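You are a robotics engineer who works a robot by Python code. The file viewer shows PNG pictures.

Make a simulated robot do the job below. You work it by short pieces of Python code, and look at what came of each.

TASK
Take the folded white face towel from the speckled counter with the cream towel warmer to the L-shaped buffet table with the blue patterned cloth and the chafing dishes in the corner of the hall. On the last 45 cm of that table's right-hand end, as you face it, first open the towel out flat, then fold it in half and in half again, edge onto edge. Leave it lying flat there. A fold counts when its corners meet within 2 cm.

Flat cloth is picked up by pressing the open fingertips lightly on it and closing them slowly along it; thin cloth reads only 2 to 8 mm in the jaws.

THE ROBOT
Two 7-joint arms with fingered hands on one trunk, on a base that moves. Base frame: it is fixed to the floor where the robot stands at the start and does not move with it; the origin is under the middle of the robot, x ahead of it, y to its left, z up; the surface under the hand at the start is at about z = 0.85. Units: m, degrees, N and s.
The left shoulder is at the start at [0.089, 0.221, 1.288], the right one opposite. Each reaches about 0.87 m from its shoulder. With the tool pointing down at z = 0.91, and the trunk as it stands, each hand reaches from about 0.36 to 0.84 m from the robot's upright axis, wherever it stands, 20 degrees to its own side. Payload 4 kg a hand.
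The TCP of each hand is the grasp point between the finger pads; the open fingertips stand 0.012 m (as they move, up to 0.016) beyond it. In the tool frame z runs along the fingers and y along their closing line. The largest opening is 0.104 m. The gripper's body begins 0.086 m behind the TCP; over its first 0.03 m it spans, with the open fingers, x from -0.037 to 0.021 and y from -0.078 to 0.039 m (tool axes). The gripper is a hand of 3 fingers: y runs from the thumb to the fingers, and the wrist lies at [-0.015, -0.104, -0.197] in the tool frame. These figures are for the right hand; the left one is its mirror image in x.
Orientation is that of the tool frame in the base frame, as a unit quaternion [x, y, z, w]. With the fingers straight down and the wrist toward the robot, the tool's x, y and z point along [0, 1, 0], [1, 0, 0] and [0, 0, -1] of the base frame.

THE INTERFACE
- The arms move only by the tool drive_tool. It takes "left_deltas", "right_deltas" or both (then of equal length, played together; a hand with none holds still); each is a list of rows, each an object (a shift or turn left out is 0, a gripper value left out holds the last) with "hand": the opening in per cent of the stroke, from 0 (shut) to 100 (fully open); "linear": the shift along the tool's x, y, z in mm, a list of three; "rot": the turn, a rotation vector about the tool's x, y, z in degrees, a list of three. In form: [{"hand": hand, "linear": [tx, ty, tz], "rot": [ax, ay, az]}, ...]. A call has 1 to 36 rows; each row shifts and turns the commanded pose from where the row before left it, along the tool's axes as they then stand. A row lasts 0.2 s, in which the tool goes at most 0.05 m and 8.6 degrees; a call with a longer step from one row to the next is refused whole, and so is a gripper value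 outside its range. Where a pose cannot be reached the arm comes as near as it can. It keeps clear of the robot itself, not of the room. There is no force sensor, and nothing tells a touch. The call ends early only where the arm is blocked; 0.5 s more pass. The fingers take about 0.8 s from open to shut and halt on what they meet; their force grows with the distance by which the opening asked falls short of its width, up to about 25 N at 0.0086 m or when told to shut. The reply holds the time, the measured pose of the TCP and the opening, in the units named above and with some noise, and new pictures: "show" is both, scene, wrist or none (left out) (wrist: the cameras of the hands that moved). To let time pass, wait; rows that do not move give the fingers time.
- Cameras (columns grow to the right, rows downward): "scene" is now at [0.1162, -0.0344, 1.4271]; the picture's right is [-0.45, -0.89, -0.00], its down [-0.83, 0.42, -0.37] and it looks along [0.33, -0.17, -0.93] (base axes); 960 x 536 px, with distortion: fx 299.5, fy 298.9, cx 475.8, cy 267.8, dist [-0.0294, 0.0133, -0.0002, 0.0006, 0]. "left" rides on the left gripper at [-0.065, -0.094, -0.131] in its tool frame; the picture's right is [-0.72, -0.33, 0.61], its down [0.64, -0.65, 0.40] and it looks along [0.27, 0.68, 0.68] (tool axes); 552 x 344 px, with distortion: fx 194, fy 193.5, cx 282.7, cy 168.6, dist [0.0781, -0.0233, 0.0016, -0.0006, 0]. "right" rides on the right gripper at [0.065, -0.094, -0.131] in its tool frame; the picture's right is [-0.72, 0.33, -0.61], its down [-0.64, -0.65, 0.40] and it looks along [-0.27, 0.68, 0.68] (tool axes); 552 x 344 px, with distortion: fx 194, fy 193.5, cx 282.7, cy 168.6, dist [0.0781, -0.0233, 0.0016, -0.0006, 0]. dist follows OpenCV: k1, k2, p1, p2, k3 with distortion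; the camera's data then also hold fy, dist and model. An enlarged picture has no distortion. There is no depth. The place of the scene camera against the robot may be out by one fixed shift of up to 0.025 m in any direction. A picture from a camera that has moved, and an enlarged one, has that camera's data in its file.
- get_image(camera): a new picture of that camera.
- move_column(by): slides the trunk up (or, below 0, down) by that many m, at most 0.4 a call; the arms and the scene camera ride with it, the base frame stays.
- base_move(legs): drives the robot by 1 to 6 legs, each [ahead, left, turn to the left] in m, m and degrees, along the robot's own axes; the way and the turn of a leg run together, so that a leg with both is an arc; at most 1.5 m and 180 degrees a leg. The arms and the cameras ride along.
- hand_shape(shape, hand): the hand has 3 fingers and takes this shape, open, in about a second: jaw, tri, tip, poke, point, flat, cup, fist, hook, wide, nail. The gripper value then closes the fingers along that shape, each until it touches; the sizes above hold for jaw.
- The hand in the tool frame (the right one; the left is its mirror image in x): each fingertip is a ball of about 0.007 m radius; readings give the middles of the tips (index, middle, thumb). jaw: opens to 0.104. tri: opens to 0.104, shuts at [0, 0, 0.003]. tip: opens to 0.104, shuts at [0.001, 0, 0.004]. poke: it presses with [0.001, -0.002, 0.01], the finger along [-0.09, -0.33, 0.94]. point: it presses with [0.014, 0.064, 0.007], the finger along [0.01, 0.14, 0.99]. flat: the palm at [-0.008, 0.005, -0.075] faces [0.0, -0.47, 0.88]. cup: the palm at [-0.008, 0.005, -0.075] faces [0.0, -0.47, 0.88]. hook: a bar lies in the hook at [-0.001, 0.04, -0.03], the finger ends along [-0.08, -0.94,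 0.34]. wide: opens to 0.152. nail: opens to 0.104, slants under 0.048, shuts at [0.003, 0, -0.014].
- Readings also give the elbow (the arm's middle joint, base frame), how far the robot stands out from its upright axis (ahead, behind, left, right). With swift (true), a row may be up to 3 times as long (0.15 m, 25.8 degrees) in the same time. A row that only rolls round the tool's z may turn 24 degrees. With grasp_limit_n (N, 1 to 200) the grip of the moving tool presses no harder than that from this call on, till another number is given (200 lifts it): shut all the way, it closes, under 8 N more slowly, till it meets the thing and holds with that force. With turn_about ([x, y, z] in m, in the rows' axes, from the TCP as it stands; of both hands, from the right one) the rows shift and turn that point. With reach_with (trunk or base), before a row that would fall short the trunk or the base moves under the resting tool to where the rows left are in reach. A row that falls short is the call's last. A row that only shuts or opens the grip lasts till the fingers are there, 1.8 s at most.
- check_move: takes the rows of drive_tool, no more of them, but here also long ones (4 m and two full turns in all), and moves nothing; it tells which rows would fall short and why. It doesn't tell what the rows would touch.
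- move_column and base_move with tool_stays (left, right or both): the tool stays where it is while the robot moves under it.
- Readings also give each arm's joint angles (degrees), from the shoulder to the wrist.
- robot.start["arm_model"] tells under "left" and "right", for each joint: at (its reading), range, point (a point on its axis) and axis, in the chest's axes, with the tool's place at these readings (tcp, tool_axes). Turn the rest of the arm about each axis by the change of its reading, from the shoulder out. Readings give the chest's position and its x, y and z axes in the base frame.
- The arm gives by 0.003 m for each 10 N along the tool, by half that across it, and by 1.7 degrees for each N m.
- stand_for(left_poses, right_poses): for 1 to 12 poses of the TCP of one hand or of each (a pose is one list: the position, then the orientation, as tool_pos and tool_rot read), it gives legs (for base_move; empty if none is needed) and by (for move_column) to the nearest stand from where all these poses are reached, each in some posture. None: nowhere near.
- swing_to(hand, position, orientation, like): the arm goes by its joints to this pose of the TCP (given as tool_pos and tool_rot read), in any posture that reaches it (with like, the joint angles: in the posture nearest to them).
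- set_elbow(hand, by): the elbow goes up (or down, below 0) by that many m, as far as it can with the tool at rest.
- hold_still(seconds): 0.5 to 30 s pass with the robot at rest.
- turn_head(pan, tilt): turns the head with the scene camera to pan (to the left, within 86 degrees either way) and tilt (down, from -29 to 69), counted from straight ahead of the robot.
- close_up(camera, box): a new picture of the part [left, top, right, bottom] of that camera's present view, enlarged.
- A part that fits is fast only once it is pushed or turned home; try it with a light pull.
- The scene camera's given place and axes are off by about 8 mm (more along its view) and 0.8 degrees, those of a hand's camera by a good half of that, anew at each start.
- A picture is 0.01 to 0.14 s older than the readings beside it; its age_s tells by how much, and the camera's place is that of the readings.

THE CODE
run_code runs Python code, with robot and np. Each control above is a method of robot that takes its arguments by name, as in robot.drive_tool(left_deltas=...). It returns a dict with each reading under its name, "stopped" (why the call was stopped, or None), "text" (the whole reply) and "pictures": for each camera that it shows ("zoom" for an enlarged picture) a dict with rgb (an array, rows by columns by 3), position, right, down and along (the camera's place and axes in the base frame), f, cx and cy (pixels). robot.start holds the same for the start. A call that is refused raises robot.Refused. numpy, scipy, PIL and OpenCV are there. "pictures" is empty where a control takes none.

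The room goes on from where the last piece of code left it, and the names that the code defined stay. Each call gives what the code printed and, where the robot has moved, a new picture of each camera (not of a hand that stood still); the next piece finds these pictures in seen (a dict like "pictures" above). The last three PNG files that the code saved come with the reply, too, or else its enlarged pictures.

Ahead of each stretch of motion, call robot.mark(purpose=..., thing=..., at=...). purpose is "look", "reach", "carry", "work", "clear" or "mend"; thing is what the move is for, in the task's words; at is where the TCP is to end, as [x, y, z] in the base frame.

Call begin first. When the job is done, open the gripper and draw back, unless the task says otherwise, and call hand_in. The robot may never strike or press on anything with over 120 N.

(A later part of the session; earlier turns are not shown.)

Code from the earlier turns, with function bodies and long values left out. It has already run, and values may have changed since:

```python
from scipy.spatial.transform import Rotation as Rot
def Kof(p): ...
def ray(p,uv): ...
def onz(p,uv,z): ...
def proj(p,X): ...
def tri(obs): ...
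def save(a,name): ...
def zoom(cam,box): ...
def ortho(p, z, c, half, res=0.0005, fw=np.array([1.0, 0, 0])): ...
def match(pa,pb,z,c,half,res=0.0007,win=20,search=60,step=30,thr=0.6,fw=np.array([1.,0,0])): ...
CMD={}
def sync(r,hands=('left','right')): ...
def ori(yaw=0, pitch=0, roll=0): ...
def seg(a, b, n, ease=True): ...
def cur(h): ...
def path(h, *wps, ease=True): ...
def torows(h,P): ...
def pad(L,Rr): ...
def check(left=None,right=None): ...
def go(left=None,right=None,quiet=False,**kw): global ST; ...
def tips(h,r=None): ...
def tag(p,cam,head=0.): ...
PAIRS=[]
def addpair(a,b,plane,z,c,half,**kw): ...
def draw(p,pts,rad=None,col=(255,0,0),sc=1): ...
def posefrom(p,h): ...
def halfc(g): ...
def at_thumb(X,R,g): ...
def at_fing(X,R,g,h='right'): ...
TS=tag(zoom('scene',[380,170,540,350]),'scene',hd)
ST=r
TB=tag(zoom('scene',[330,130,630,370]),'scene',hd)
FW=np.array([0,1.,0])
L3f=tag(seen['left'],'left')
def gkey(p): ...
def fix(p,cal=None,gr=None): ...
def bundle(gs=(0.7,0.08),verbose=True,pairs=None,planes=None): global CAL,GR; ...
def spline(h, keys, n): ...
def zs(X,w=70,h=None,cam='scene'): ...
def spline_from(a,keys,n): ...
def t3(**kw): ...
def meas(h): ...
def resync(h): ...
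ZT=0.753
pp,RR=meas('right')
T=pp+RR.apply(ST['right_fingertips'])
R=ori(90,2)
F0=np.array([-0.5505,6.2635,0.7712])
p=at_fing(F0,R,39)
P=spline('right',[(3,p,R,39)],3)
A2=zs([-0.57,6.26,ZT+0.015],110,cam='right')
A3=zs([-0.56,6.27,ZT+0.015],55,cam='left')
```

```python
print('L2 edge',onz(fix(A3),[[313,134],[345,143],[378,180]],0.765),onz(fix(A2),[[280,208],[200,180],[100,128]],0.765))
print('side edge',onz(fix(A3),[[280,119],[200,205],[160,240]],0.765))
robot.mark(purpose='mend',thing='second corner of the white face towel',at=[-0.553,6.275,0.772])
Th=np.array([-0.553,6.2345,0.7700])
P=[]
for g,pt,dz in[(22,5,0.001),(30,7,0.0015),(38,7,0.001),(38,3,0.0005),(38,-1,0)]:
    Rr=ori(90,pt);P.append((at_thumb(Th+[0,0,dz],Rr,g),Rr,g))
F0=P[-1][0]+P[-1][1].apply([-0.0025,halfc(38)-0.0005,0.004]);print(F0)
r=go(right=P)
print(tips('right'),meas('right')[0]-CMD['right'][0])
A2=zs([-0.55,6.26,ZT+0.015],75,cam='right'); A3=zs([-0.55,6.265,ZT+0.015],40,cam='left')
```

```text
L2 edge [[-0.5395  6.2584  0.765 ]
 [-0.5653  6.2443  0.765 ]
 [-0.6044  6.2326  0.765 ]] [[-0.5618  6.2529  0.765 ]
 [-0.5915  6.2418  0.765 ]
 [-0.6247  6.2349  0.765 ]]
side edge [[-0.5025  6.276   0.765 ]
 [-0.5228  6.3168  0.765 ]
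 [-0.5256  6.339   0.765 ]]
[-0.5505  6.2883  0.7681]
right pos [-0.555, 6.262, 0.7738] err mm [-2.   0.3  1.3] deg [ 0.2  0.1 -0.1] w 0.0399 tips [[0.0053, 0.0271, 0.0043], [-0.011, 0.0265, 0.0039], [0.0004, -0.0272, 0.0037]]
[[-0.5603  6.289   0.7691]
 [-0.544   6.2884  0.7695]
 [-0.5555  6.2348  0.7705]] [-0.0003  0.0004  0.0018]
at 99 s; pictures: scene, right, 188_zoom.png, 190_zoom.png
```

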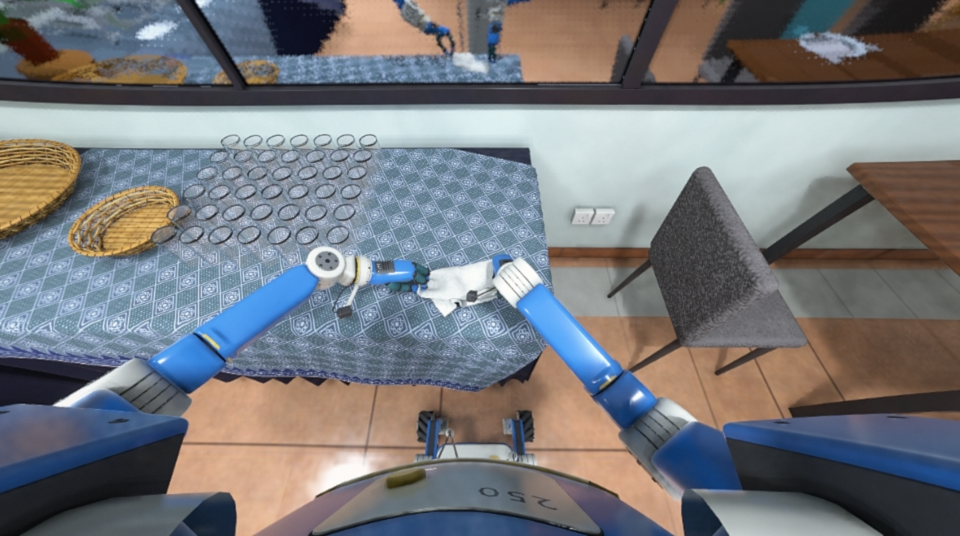

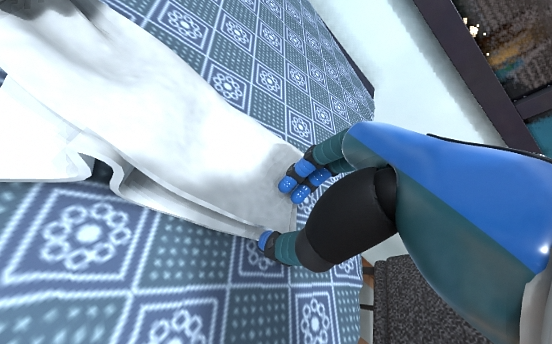

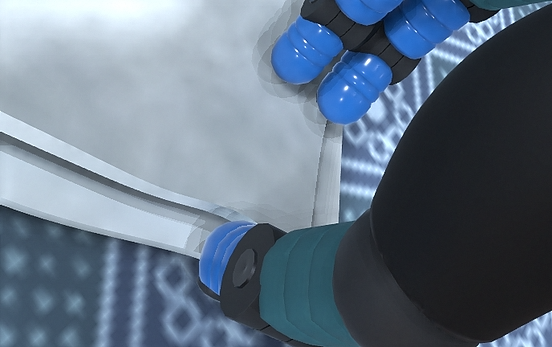

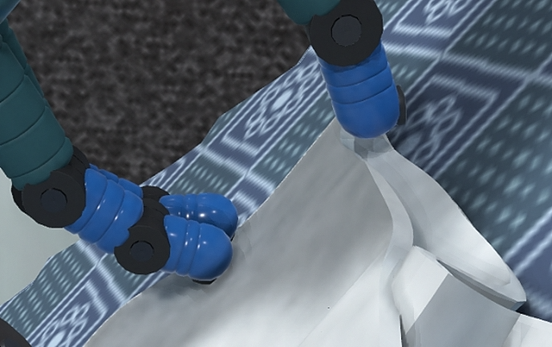

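```python
P=[]
for g in(34,30,26,22,18,14):
    Rr=ori(90,-1);P.append((at_fing(F0+[0,0,-0.0012*(38-g)/24],Rr,g),Rr,g))
r=go(right=P)
print(tips('right'),meas('right')[0]-CMD['right'][0])
A2=zs([-0.55,6.27,ZT+0.015],75,cam='right'); A3=zs([-0.55,6.27,ZT+0.015],40,cam='left')
```

```text
right pos [-0.5557, 6.274, 0.7725] err mm [-2.7 -0.2  1.4] deg [ 0.1  0.1 -0.1] w 0.0215 tips [[0.0053, 0.0134, 0.0031], [-0.0114, 0.0157, 0.0023], [0.0014, -0.0107, 0.0009]]
[[-0.561   6.2874  0.7692]
 [-0.5443  6.2896  0.7699]
 [-0.5571  6.2633  0.7718]] [-0.0017  0.0006  0.0017]
at 101 s; pictures: scene, right, 195_zoom.png, 197_zoom.png
```

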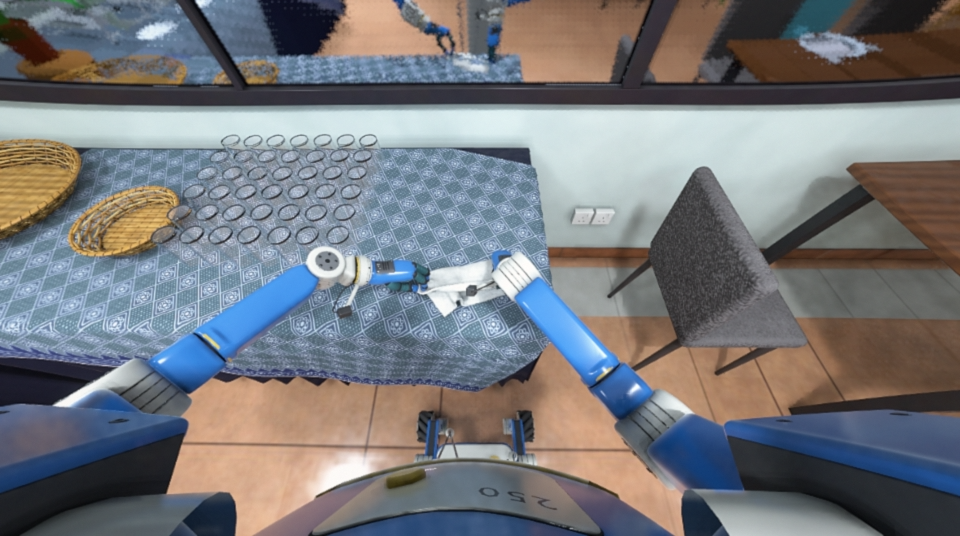

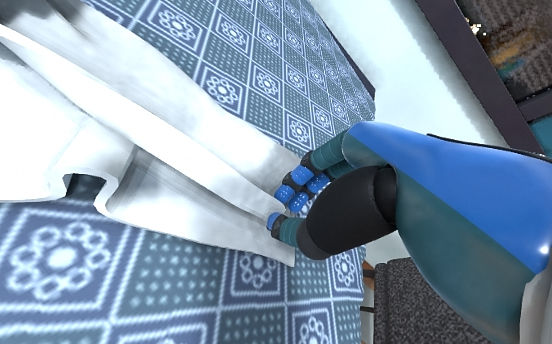

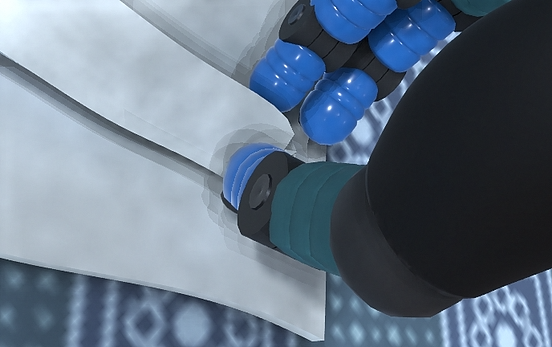

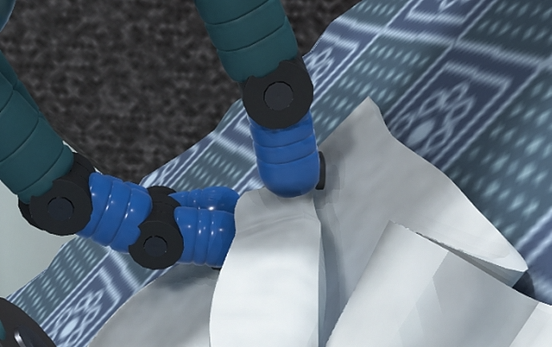

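```python
p,R,g=cur('right')
P=[(p+[0,0.002,-0.0003],R,10),(p+[0,0.003,0],R,5),(p+[0,0.003,0.001],R,0),(p+[0,0.003,0.002],R,0)]
P+=spline_from(P[-1],[(5,p+[-0.002,0.003,0.032],R,0)],5)
r=go(right=P)
print(tips('right'))
A2=zs([-0.55,6.275,ZT+0.045],75,cam='right'); A3=zs([-0.55,6.275,ZT+0.04],45,cam='left')
```

```text
right pos [-0.5564, 6.2772, 0.8029] err mm [-1.4  0.  -0.2] deg [-0.   0.1 -0.1] w 0.008 tips [[0.006, 0.0083, 0.003], [-0.012, 0.0075, 0.0038], [0.0012, -0.0062, 0.0014]]
[[-0.5624  6.2855  0.7998]
 [-0.5444  6.2846  0.7989]
 [-0.5576  6.271   0.8016]]
at 103 s; pictures: scene, right, 201_zoom.png, 203_zoom.png
```

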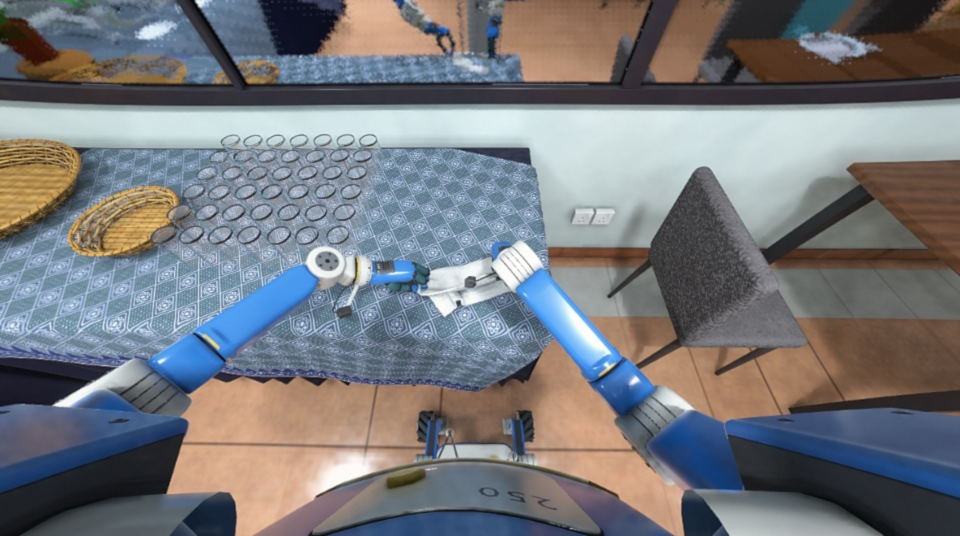

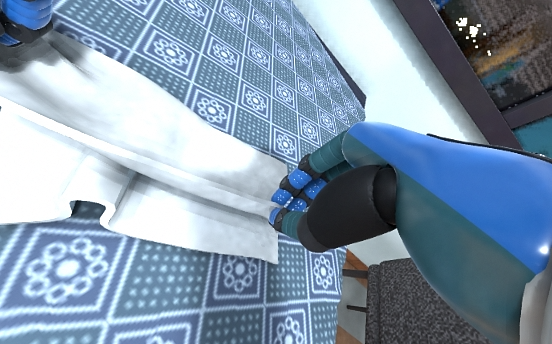

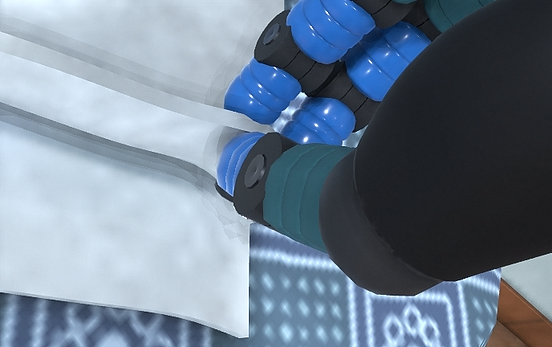

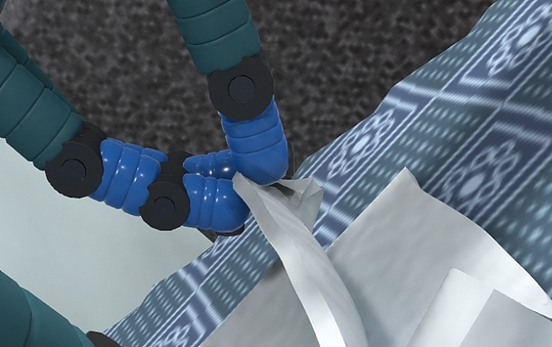

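```python
XL,XR=-0.733,-0.531
KL=[(5,[-0.748,6.245,0.86],ori(35,12,-6),0),(11,[-0.738,6.222,0.95],ori(60,6,-15),0),(16,[XL,6.205,1.015],ori(75,5,-22),0)]
KR=[(5,[-0.548,6.26,0.865],ori(91,1),0),(11,[-0.536,6.225,0.95],ori(93,4),0),(16,[XR,6.205,1.012],ori(95,5),0)]
PL1=spline('left',KL,16);PR1=spline('right',KR,16)
def lay(x,yaw,roll,dx):
    return [(3,[x,6.225,0.985],ori(yaw,4,roll),0),(9,[x+dx*0.4,6.32,0.91],ori(yaw,-2,roll),0),(15,[x+dx*0.8,6.405,0.835],ori(yaw,-8,roll),0),(20,[x+dx,6.44,0.785],ori(yaw,-12,roll),0)]
PL2=spline_from(PL1[-1],lay(XL,75,-22,-0.004),20);PR2=spline_from(PR1[-1],lay(XR,95,0,0.004),20)
print([round(float(np.linalg.norm(a_[0]-b_[0])),3) for a_,b_ in zip(PL1+PL2,PR1+PR2)])
r=check(left=PL1+PL2,right=PR1+PR2)
for X in ([-0.9,6.3,0.88],): pass
G=zs([-0.97,6.38,0.82],60)
```

```text
[0.201, 0.201, 0.201, 0.201, 0.201, 0.201, 0.201, 0.201, 0.202, 0.202, 0.202, 0.202, 0.202, 0.202, 0.202, 0.202, 0.202, 0.202, 0.202, 0.202, 0.203, 0.203, 0.204, 0.205, 0.205, 0.206, 0.206, 0.207, 0.207, 0.208, 0.208, 0.209, 0.209, 0.209, 0.21, 0.21]
every row is in reach
left fingertips at the last pose, as now bent (base frame): [[-0.728, 6.448, 0.783], [-0.743, 6.452, 0.776], [-0.738, 6.434, 0.787]]
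right fingertips at the last pose, as now bent (base frame): [[-0.535, 6.448, 0.781], [-0.518, 6.449, 0.781], [-0.529, 6.434, 0.786]]
at 103 s; pictures: scene, 207_zoom.png
```

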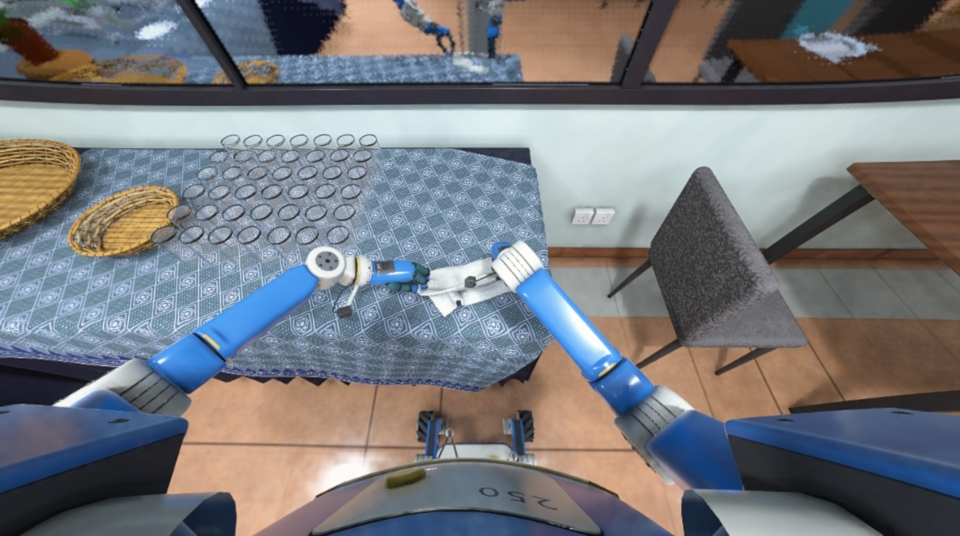

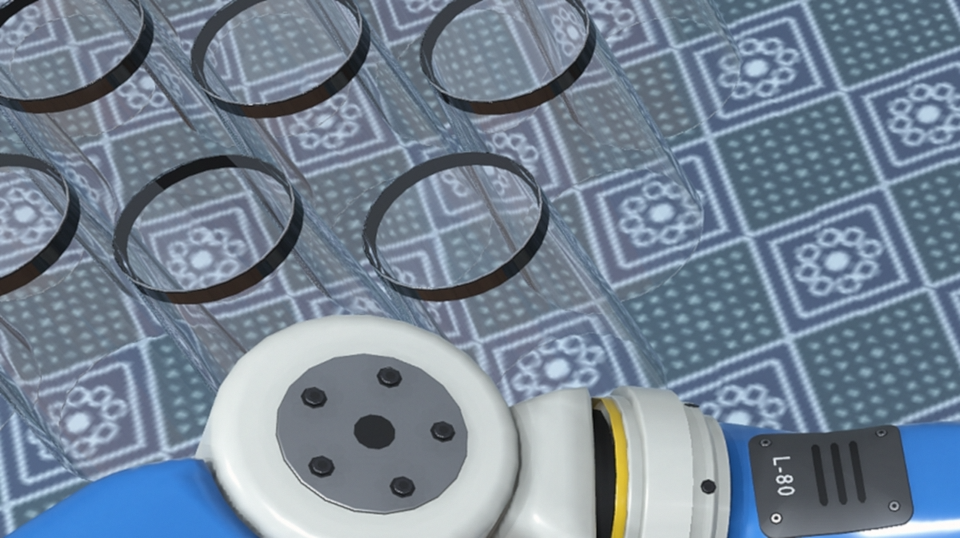

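```python
X,e=tri([(fix(G),[457,226]),(fix(TS),[318,106])]);print(X,e)
X,e=tri([(fix(G),[457,226]),(fix(L3f),[219,263])]);print(X,e)
GL=X
print(onz(fix(G),[[365,240],[550,212]],X[2]))
for q in (PL1+PL2)[::5]+[PL2[-1]]:
    w=q[0]+q[1].apply([0.015,-0.104,-0.197]);print(w.round(3),np.linalg.norm(w-GL).round(3))
```

```text
[-0.9636  6.3722  0.8546] [np.float64(6.978503163073491e-05), np.float64(6.97850316307774e-05)]
[-0.7614  6.0823  1.1987] [np.float64(0.012614751854845072), np.float64(0.012614751854846938)]
[[-0.775   6.096   1.1987]
 [-0.7509  6.1003  1.1987]]
[-0.912  6.212  0.962] 0.309
[-0.881  6.187  1.043] 0.222
[-0.856  6.148  1.125] 0.137
[-0.849  6.113  1.182] 0.094
[-0.847  6.167  1.135] 0.136
[-0.844  6.267  1.08 ] 0.235
[-0.841  6.352  1.025] 0.331
[-0.839  6.4    0.98 ] 0.393
[-0.839  6.4    0.98 ] 0.393
at 103 s; pictures: none, as the robot has not moved
```

```python
GL=np.array([-0.9636,6.3722,0.8546])
robot.mark(purpose='work',thing='white face towel: open it out flat',at=[-0.527,6.44,0.785])
r=go(left=PL1,right=PR1)
A1=zs([-0.63,6.22,0.9],130)
```

```text
left pos [-0.7326, 6.2052, 1.0138] err mm [ 0.4  0.2 -1.2] deg [ 0.3  0.  -0. ] w 0.0129 tips [[-0.0054, 0.0103, 0.002], [0.0112, 0.0113, 0.0025], [0.0014, -0.0065, 0.0003]]
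right pos [-0.5325, 6.2056, 1.0117] err mm [-1.5  0.6 -0.3] deg [-0.1  0.  -0.1] w 0.0058 tips [[0.0061, 0.01, 0.0035], [-0.0111, 0.0064, 0.0026], [0.0012, -0.0062, 0.0014]]
at 109 s; pictures: scene, right, left, 211_zoom.png
```

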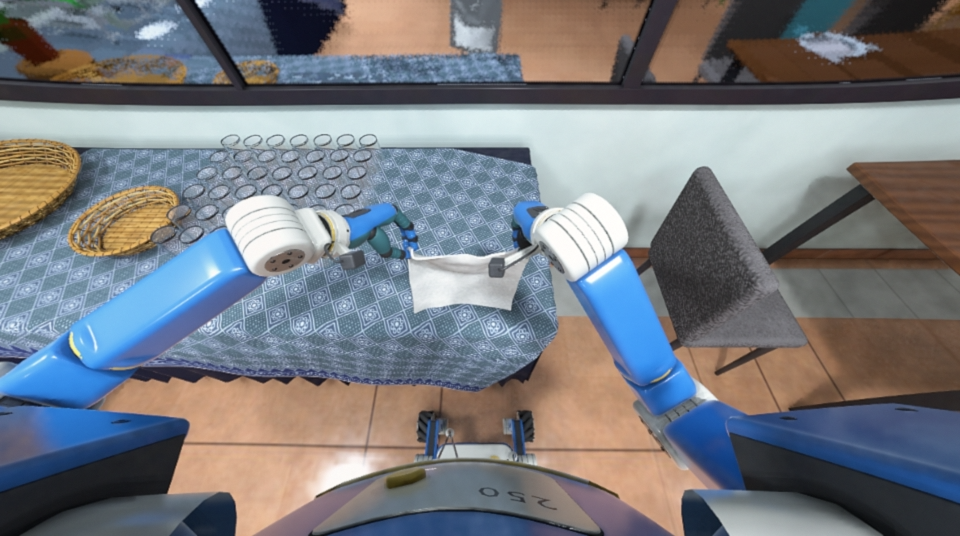

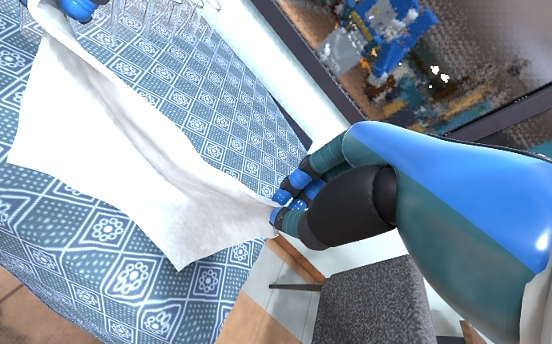

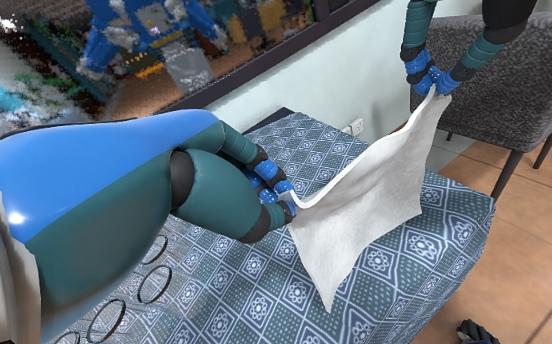

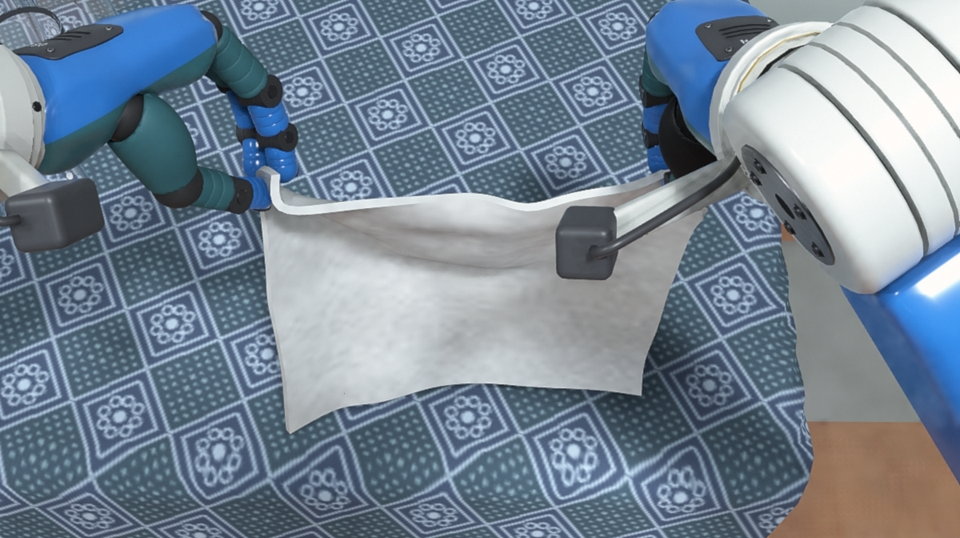

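```python
Lf=tag(seen['left'],'left');Rf=tag(seen['right'],'right')
print('BL',t3(A1=[289,433],Lf=[330,313],Rf=[8,162]));print('BR',t3(A1=[641,396],Lf=[421,213],Rf=[180,271]))
A2=zs([-0.533,6.2,1.005],45,cam='right'); A3=zs([-0.533,6.2,1.005],30,cam='left')
```

```text
BL (array([-0.7615,  6.1779,  0.7846]), array([8.5, 3.7, 6.2]))
BR (array([-0.5278,  6.1967,  0.7669]), array([1.3, 1.2, 0.4]))
at 110 s; pictures: 214_zoom.png, 216_zoom.png
```

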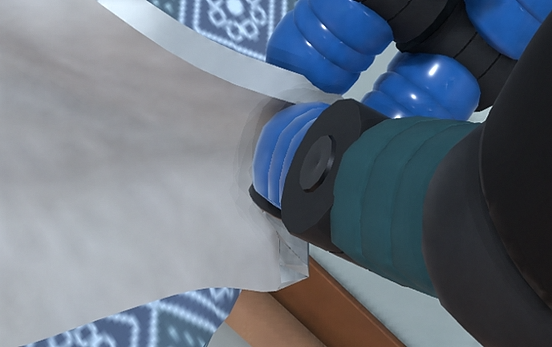

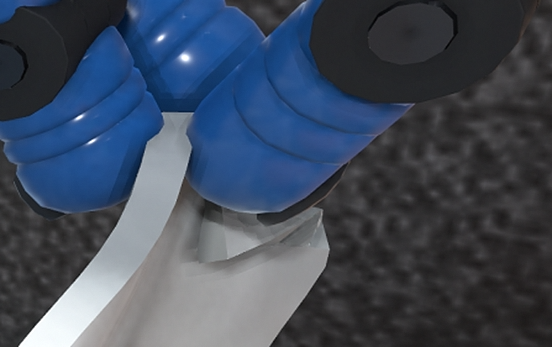

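```python
def lay(x,yaw,roll,dx):
    return [(3,[x,6.228,0.988],ori(yaw,4,roll),0),(9,[x+dx*0.4,6.325,0.912],ori(yaw,-2,roll),0),(15,[x+dx*0.8,6.415,0.832],ori(yaw,-8,roll),0),(20,[x+dx,6.452,0.78],ori(yaw,-12,roll),0)]
PL2=spline('left',lay(XL,75,-22,-0.006),20);PR2=spline('right',lay(XR,95,0,0.004),20)
r=go(left=PL2,right=PR2)
A1=zs([-0.63,6.33,ZT],110);A2=zs([-0.533,6.44,0.77],80,cam='right'); A3=zs([-0.735,6.44,0.77],80,cam='left')
print(tips('left'),tips('right'))
```

```text
left pos [-0.7391, 6.4479, 0.788] err mm [-0.1 -4.1  8. ] deg [ 0.9 -0.2 -0.3] w 0.0128 tips [[-0.0062, 0.0094, 0.0016], [0.0112, 0.0113, 0.0025], [0.0014, -0.0065, 0.0003]]
right pos [-0.5281, 6.454, 0.7799] err mm [-1.1  2.  -0.1] deg [ 0.1 -0.1 -0. ] w 0.0056 tips [[0.0058, 0.0094, 0.004], [-0.0111, 0.0064, 0.0026], [0.0012, -0.0062, 0.0014]]
[[-0.7305  6.4553  0.787 ]
 [-0.7456  6.4599  0.7795]
 [-0.742   6.4419  0.7885]] [[-0.5346  6.4618  0.774 ]
 [-0.5175  6.4607  0.776 ]
 [-0.5287  6.4476  0.7798]]
at 115 s; pictures: scene, right, left, 219_zoom.png, 221_zoom.png, 223_zoom.png
```

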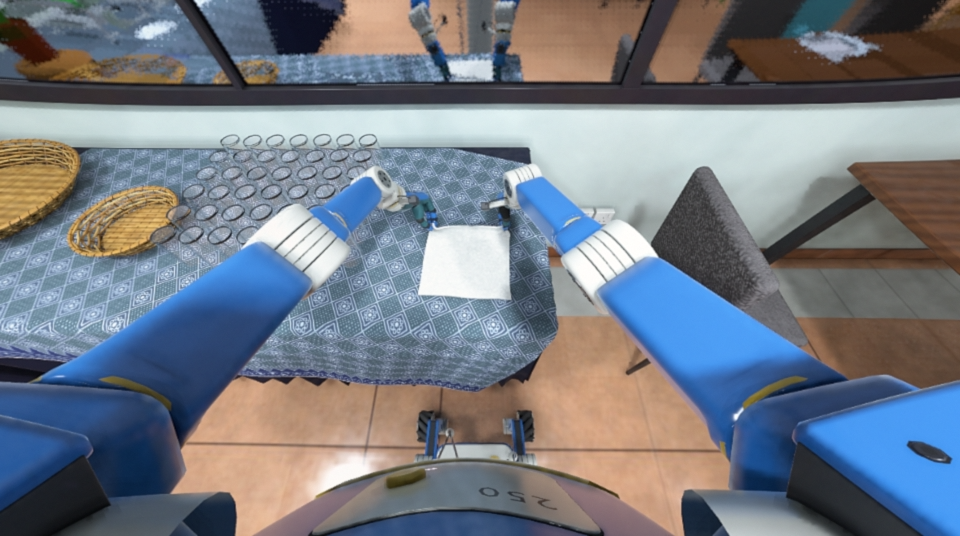

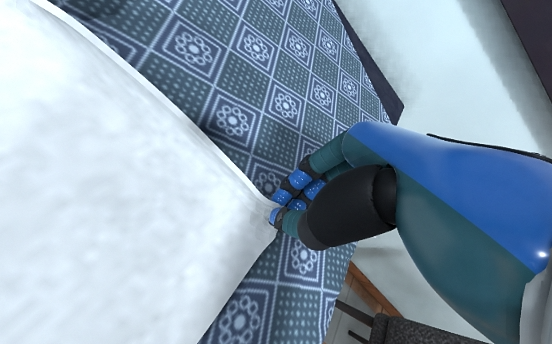

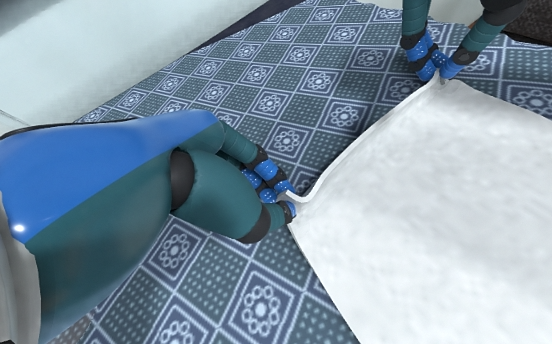

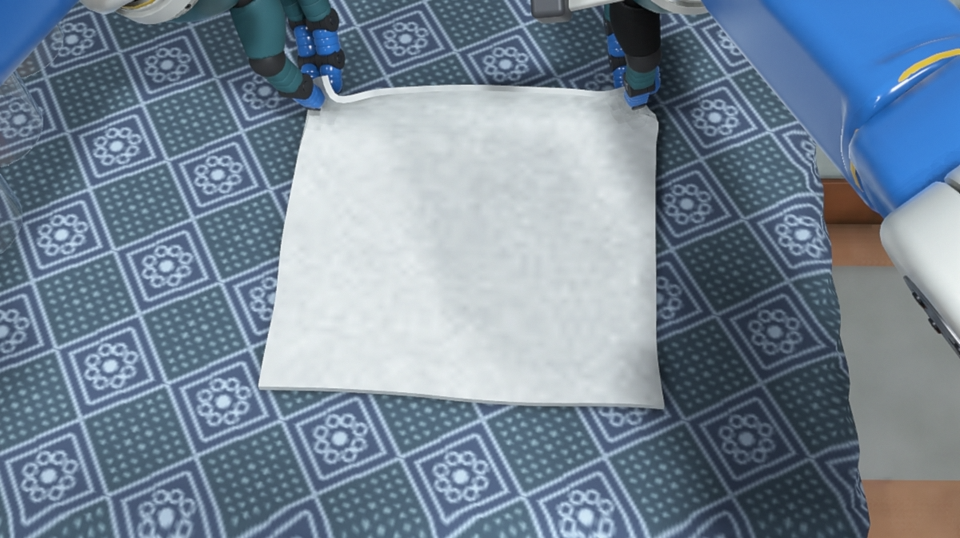

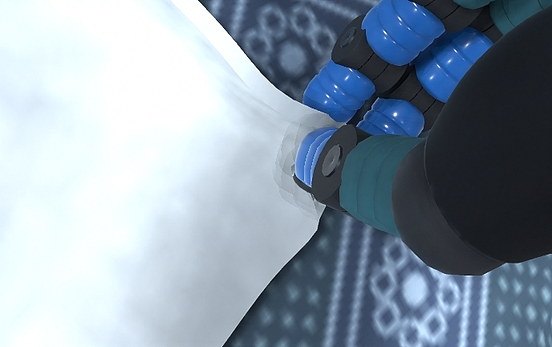

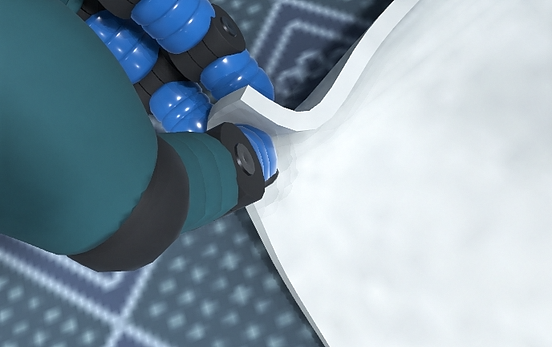

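```python
print(ST['left_joint angles'],ST['right_joint angles'],meas('left')[0]-CMD['left'][0])
robot.mark(purpose='clear',thing='white face towel',at=[-0.525,6.445,0.84])
def rel(h,dx,R2):
    p,R,g=cur(h)
    P=[(p+[0,0.001,0.001],R,14),(p+[0,0.002,0.004],R,28),(p+[0,0.002,0.012],R,38)]
    return P+spline_from(P[-1],[(4,p+[dx,-0.002,0.06],R2,38)],4)
PL=rel('left',0.0,ori(82,-6,-8));PR=rel('right',0.0,ori(92,-6,0))
r=go(left=PL,right=PR)
A1=zs([-0.63,6.35,ZT],100);A2=zs([-0.533,6.45,0.76],80,cam='right'); A3=zs([-0.735,6.45,0.76],80,cam='left')
```

```text
[59.4, 11.9, -36.2, 10.0, 80.5, -45.1, -19.3] [56.1, 4.2, -23.2, 22.2, 22.8, -48.4, 14.4] [ 0.0018 -0.0023  0.0085]
left pos [-0.738, 6.444, 0.8498] err mm [ 1.  -6.   9.8] deg [ 0.7 -0.1 -0.2] w 0.039 tips [[-0.0058, 0.0266, 0.004], [0.011, 0.0266, 0.004], [0.0012, -0.0274, 0.0035]]
right pos [-0.5276, 6.451, 0.841] err mm [-0.6  1.   1. ] deg [ 0.  -0.  -0.2] w 0.0405 tips [[0.0056, 0.0271, 0.0042], [-0.0107, 0.0271, 0.0044], [-0.0005, -0.028, 0.0034]]
at 118 s; pictures: scene, right, left, 228_zoom.png, 230_zoom.png, 232_zoom.png
```

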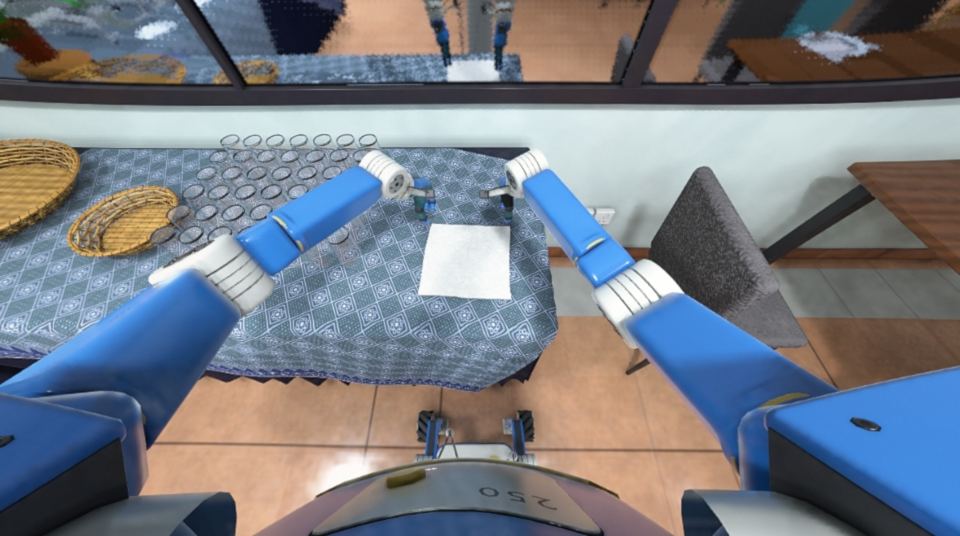

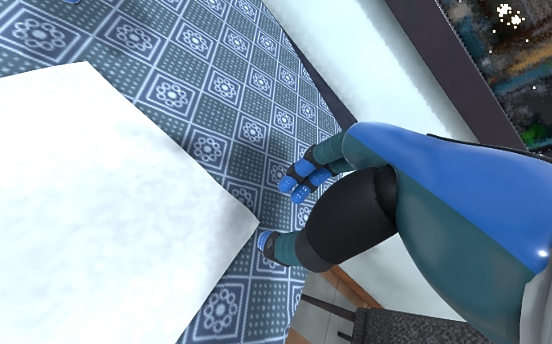

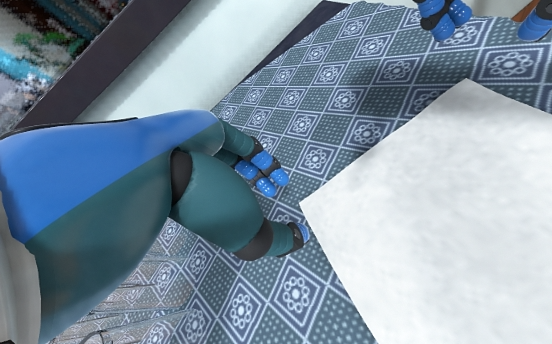

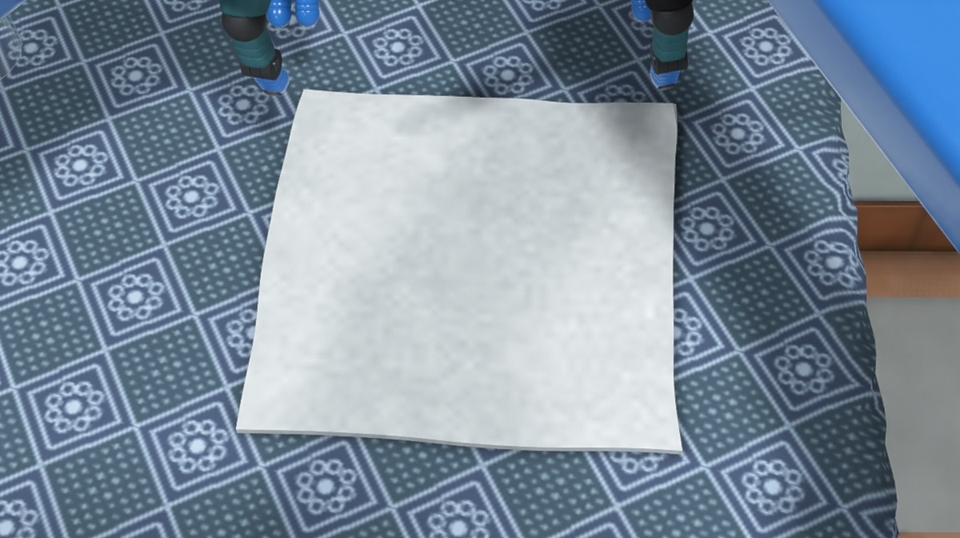

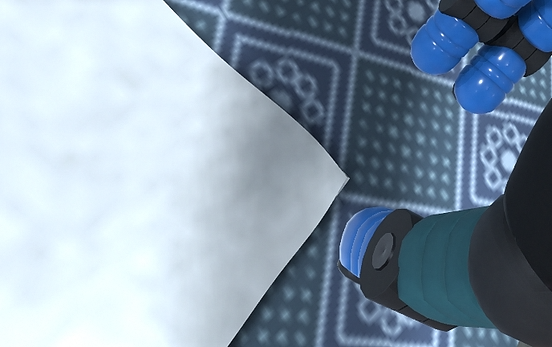

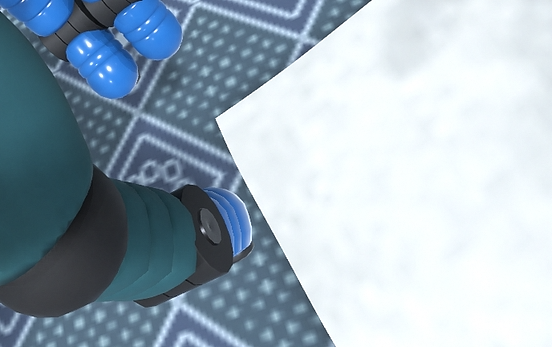

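```python
Lf=tag(seen['left'],'left');Rf=tag(seen['right'],'right')
print('FL',t3(A1=[304,90],A3=[215,118],Rf=[86,61]));print('FR',t3(A1=[676,103],A2=[349,178],Lf=[467,78]))
C=onz(fix(A1),[[304,90],[676,103],[682,450],[237,429]],0.758);print(C,[np.linalg.norm(C[i]-C[(i+1)%4]).round(4) for i in range(4)])
save(ortho(fix(A1),0.758,[-0.64,6.345],(0.16,0.16),0.0004,FW)['im'],'a.png')
B2=zs([-0.52,6.46,0.758],25,cam='right');save(B2['rgb'],'b.png'); B3=zs([-0.52,6.46,0.758],22,cam='left');save(B3['rgb'],'c.png')
```

```text
FL (array([-0.7414,  6.4826,  0.7629]), array([0.9, 0.8, 1.1]))
FR (array([-0.5118,  6.4621,  0.7669]), array([0.6, 1.1, 1.4]))
[[-0.7426  6.4857  0.758 ]
 [-0.51    6.4699  0.758 ]
 [-0.525   6.2315  0.758 ]
 [-0.7645  6.2488  0.758 ]] [np.float64(0.2332), np.float64(0.2389), np.float64(0.2402), np.float64(0.2379)]
at 118 s; pictures: a.png, b.png, c.png
```

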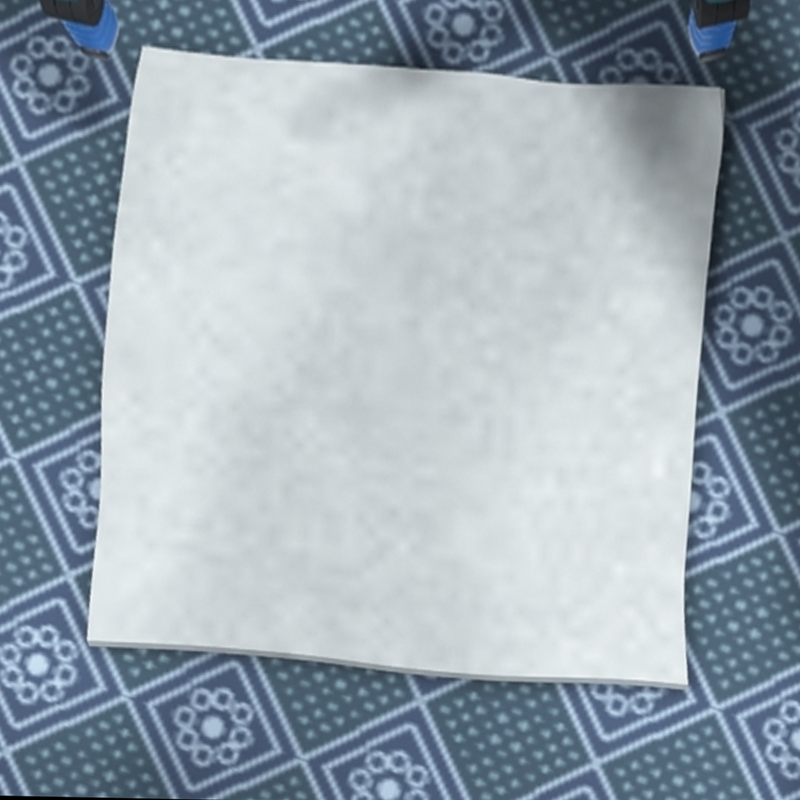

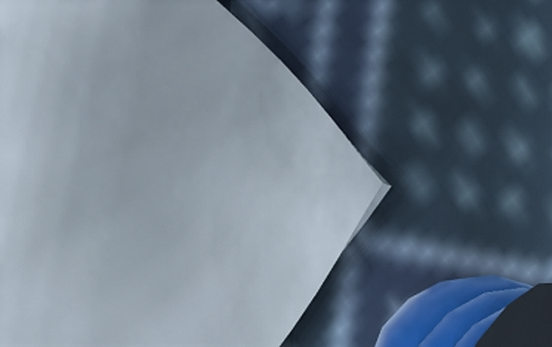

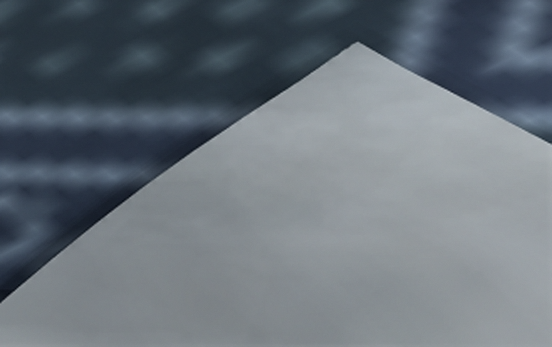

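```python
S6=A1
def addmasked(a,b,plane,z,c,half,excl,**kw):
    M=match(fix(a),fix(b),z,c,half,**kw)
    M=[m for m in M if not excl(m[2])]
    if len(M)>=4:
        d=np.array([m[3]-m[2] for m in M]);k=np.linalg.norm(d-np.median(d,0),axis=1)<0.004
        M=[m for m,kk in zip(M,k) if kk]
    if len(M)>=4:
        PAIRS.append((a,b,plane,np.array([m[0] for m in M]),np.array([m[1] for m in M])))
        print(len(M),np.median([m[3]-m[2] for m in M],0)*1e3)
    else: print('few',len(M))
ex=lambda X:(-0.79<X[0]<-0.485 and 6.2<X[1]<6.505)
for a_,b_ in[(Lf,TB),(Rf,TB),(Lf,Rf),(S6,TB),(A2,TB),(A3,TB)]:
    addmasked(a_,b_,'table',0.7545,[-0.64,6.45],(0.2,0.2),ex,step=18,search=20,fw=FW,win=20,thr=0.75)
PLs=PL; PL={'counter':0.85,'table':0.7545}
bundle(verbose=False)
print('FL',t3(A1=[304,90],A3=[215,118],Rf=[86,61]));print('FR',t3(A1=[676,103],B2=[390,185],B3=[358,42]))
print(onz(fix(A1),[[304,90],[676,103],[682,450],[237,429]],PL['table']+0.005))
```

```text
187 [-1.2812  0.7861  0.    ]
192 [ 0.7307 -1.1932  0.    ]
143 [-2.0233  1.9481  0.    ]
106 [-0.1693  0.1732  0.    ]
5 [-0.6017 -0.7786  0.    ]
5 [-1.9632  0.9564  0.    ]
cost 307.3 {'right': array([-2.94, -3.61,  5.77, -0.06,  0.05, -0.06]), 'left': array([ 1.23,  3.72,  8.27, -0.11,  0.28,  0.19]), 'scene': array([ 6.5 , -8.53,  6.93, -0.11, -0.32,  0.39,  7.02,  3.86, 11.27])} {'counter': 0.8495757182410406, 'table': 0.7545710890612086} sd [1.2 1.1]
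FL (array([-0.7424,  6.4844,  0.7606]), array([0.4, 0.2, 0.2]))
FR (array([-0.5114,  6.4632,  0.7657]), array([0.6, 0.2, 0.7]))
[[-0.7423  6.4848  0.7596]
 [-0.5102  6.469   0.7596]
 [-0.5252  6.2311  0.7596]
 [-0.7641  6.2485  0.7596]]
at 118 s; pictures: none, as the robot has not moved
```

```python
ZT=0.7545
FL0,FR0,NR0,NL0=np.array([-0.7424,6.4846]),np.array([-0.5112,6.4640]),np.array([-0.5252,6.2311]),np.array([-0.7641,6.2485])
robot.mark(purpose='reach',thing='far corners of the white face towel',at=[-0.536,6.452,0.767])
r=robot.move_column(by=-0.10,tool_stays='both');ST=r
print(r['text'])
for h in('left','right'):
    pp,RR=meas(h);CMD[h]=[(pp+np.array(r[h+'_tool_pos']))/2,Rot.from_quat(r[h+'_tool_rot'])];print(pp)
```

```text
time_s: 120.1
left_tool_pos: [-0.7382, 6.4436, 0.8516]
left_tool_rot: [0.068, 0.994, -0.05, 0.066]
left_gripper_width: 0.039
left_shape: jaw
left_fingertips: [[-0.0058, 0.0266, 0.004], [0.011, 0.0266, 0.004], [0.0012, -0.0274, 0.0035]]
left_joint angles: [55.3, 37.1, -49.8, 74.2, 51.6, -61.5, 38.1]
left_elbow: [-0.9795, 6.0981, 1.0577]
right_tool_pos: [-0.5279, 6.4509, 0.8413]
right_tool_rot: [-0.016, 0.999, -0.052, 0.001]
right_gripper_width: 0.0405
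right_shape: jaw
right_fingertips: [[0.0056, 0.0271, 0.0042], [-0.0107, 0.0271, 0.0044], [-0.0005, -0.028, 0.0034]]
right_joint angles: [47.9, 14.5, -22.8, 68.1, 18.7, -77.4, 26.7]
right_elbow: [-0.3721, 6.0787, 0.9905]
trunk travel left (down, up): [-0.59, 0.35]
robot x, y, heading: [-0.6311, 5.7458, 89.5]
stands out: [0.775, 0.334, 0.433, 0.33]
chest position: [-0.6311, 5.7456, 1.1754]
chest axes: [[0.0124, 0.9999, -0.0034], [-0.9999, 0.0124, -0.0005], [-0.0004, 0.0034, 1.0]]
head pan, tilt: [-0.1, 58.0]
[-0.7372  6.4449  0.8517]
[-0.5284  6.4504  0.8419]
at 120 s; pictures: scene
```

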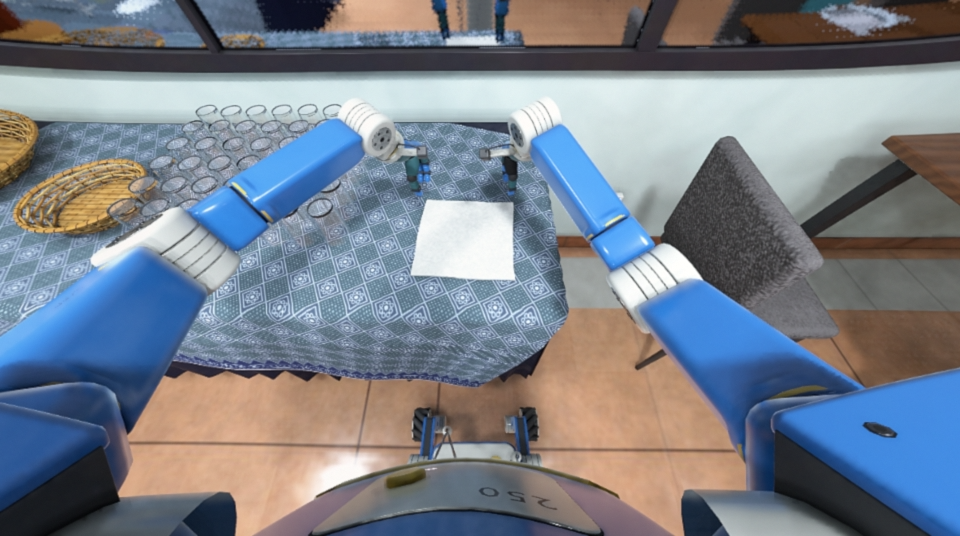

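```python
e1=np.array([np.cos(np.radians(-4.3)),np.sin(np.radians(-4.3)),0]);e2=np.array([-e1[1],e1[0],0])
EL=np.array([-0.7185,6.4828,0]);ER=np.array([-0.5345,6.4665,0])
YL,YR=85.7-6,85.7+6
def dirv(y): return np.array([np.cos(np.radians(y)),np.sin(np.radians(y)),0])
TLp=EL-0.043*e2+[0,0,0.7658];TRp=ER-0.043*e2+[0,0,0.7658]
TLp-=e1*0.002;TRp+=e1*0.002
def appr(h,T,yaw):
    R=ori(yaw,-3.6);p=at_thumb(T,R,39)
    return spline(h,[(4,p+[0,0,0.02],R,39),(7,p,R,39)],7)
PL=appr('left',TLp,YL);PR=appr('right',TRp,YR)
r=check(left=PL,right=PR)
r=go(left=PL,right=PR)
print(tips('left'),tips('right'),meas('left')[0]-CMD['left'][0],meas('right')[0]-CMD['right'][0])
A1=zs([-0.63,6.42,ZT],70);A2=zs([-0.535,6.455,0.765],75,cam='right'); A3=zs([-0.72,6.47,0.765],75,cam='left')
```

```text
every row is in reach
left fingertips at the last pose, as now bent (base frame): [[-0.709, 6.492, 0.76], [-0.726, 6.495, 0.76], [-0.725, 6.44, 0.764]]
right fingertips at the last pose, as now bent (base frame): [[-0.544, 6.477, 0.76], [-0.527, 6.478, 0.76], [-0.536, 6.423, 0.764]]
left pos [-0.7188, 6.4669, 0.7683] err mm [-0.1 -0.6  1.2] deg [ 0.6 -0.1  0.2] w 0.0417 tips [[-0.0058, 0.0266, 0.004], [0.011, 0.0266, 0.004], [-0.0006, -0.0282, 0.0026]]
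right pos [-0.5368, 6.4505, 0.7692] err mm [-0.2 -0.8  2.1] deg [0.  0.1 0.1] w 0.0413 tips [[0.0056, 0.0271, 0.0042], [-0.0107, 0.0271, 0.0044], [-0.0005, -0.028, 0.0034]]
[[-0.7085  6.4918  0.7629]
 [-0.725   6.4948  0.7629]
 [-0.7232  6.4389  0.7672]] [[-0.5433  6.4771  0.7633]
 [-0.527   6.4776  0.7631]
 [-0.5354  6.4224  0.7675]] [-0.0003  0.0006  0.0007] [ 0.0007 -0.0019  0.0013]
at 122 s; pictures: scene, right, left, 247_zoom.png, 249_zoom.png, 251_zoom.png
```

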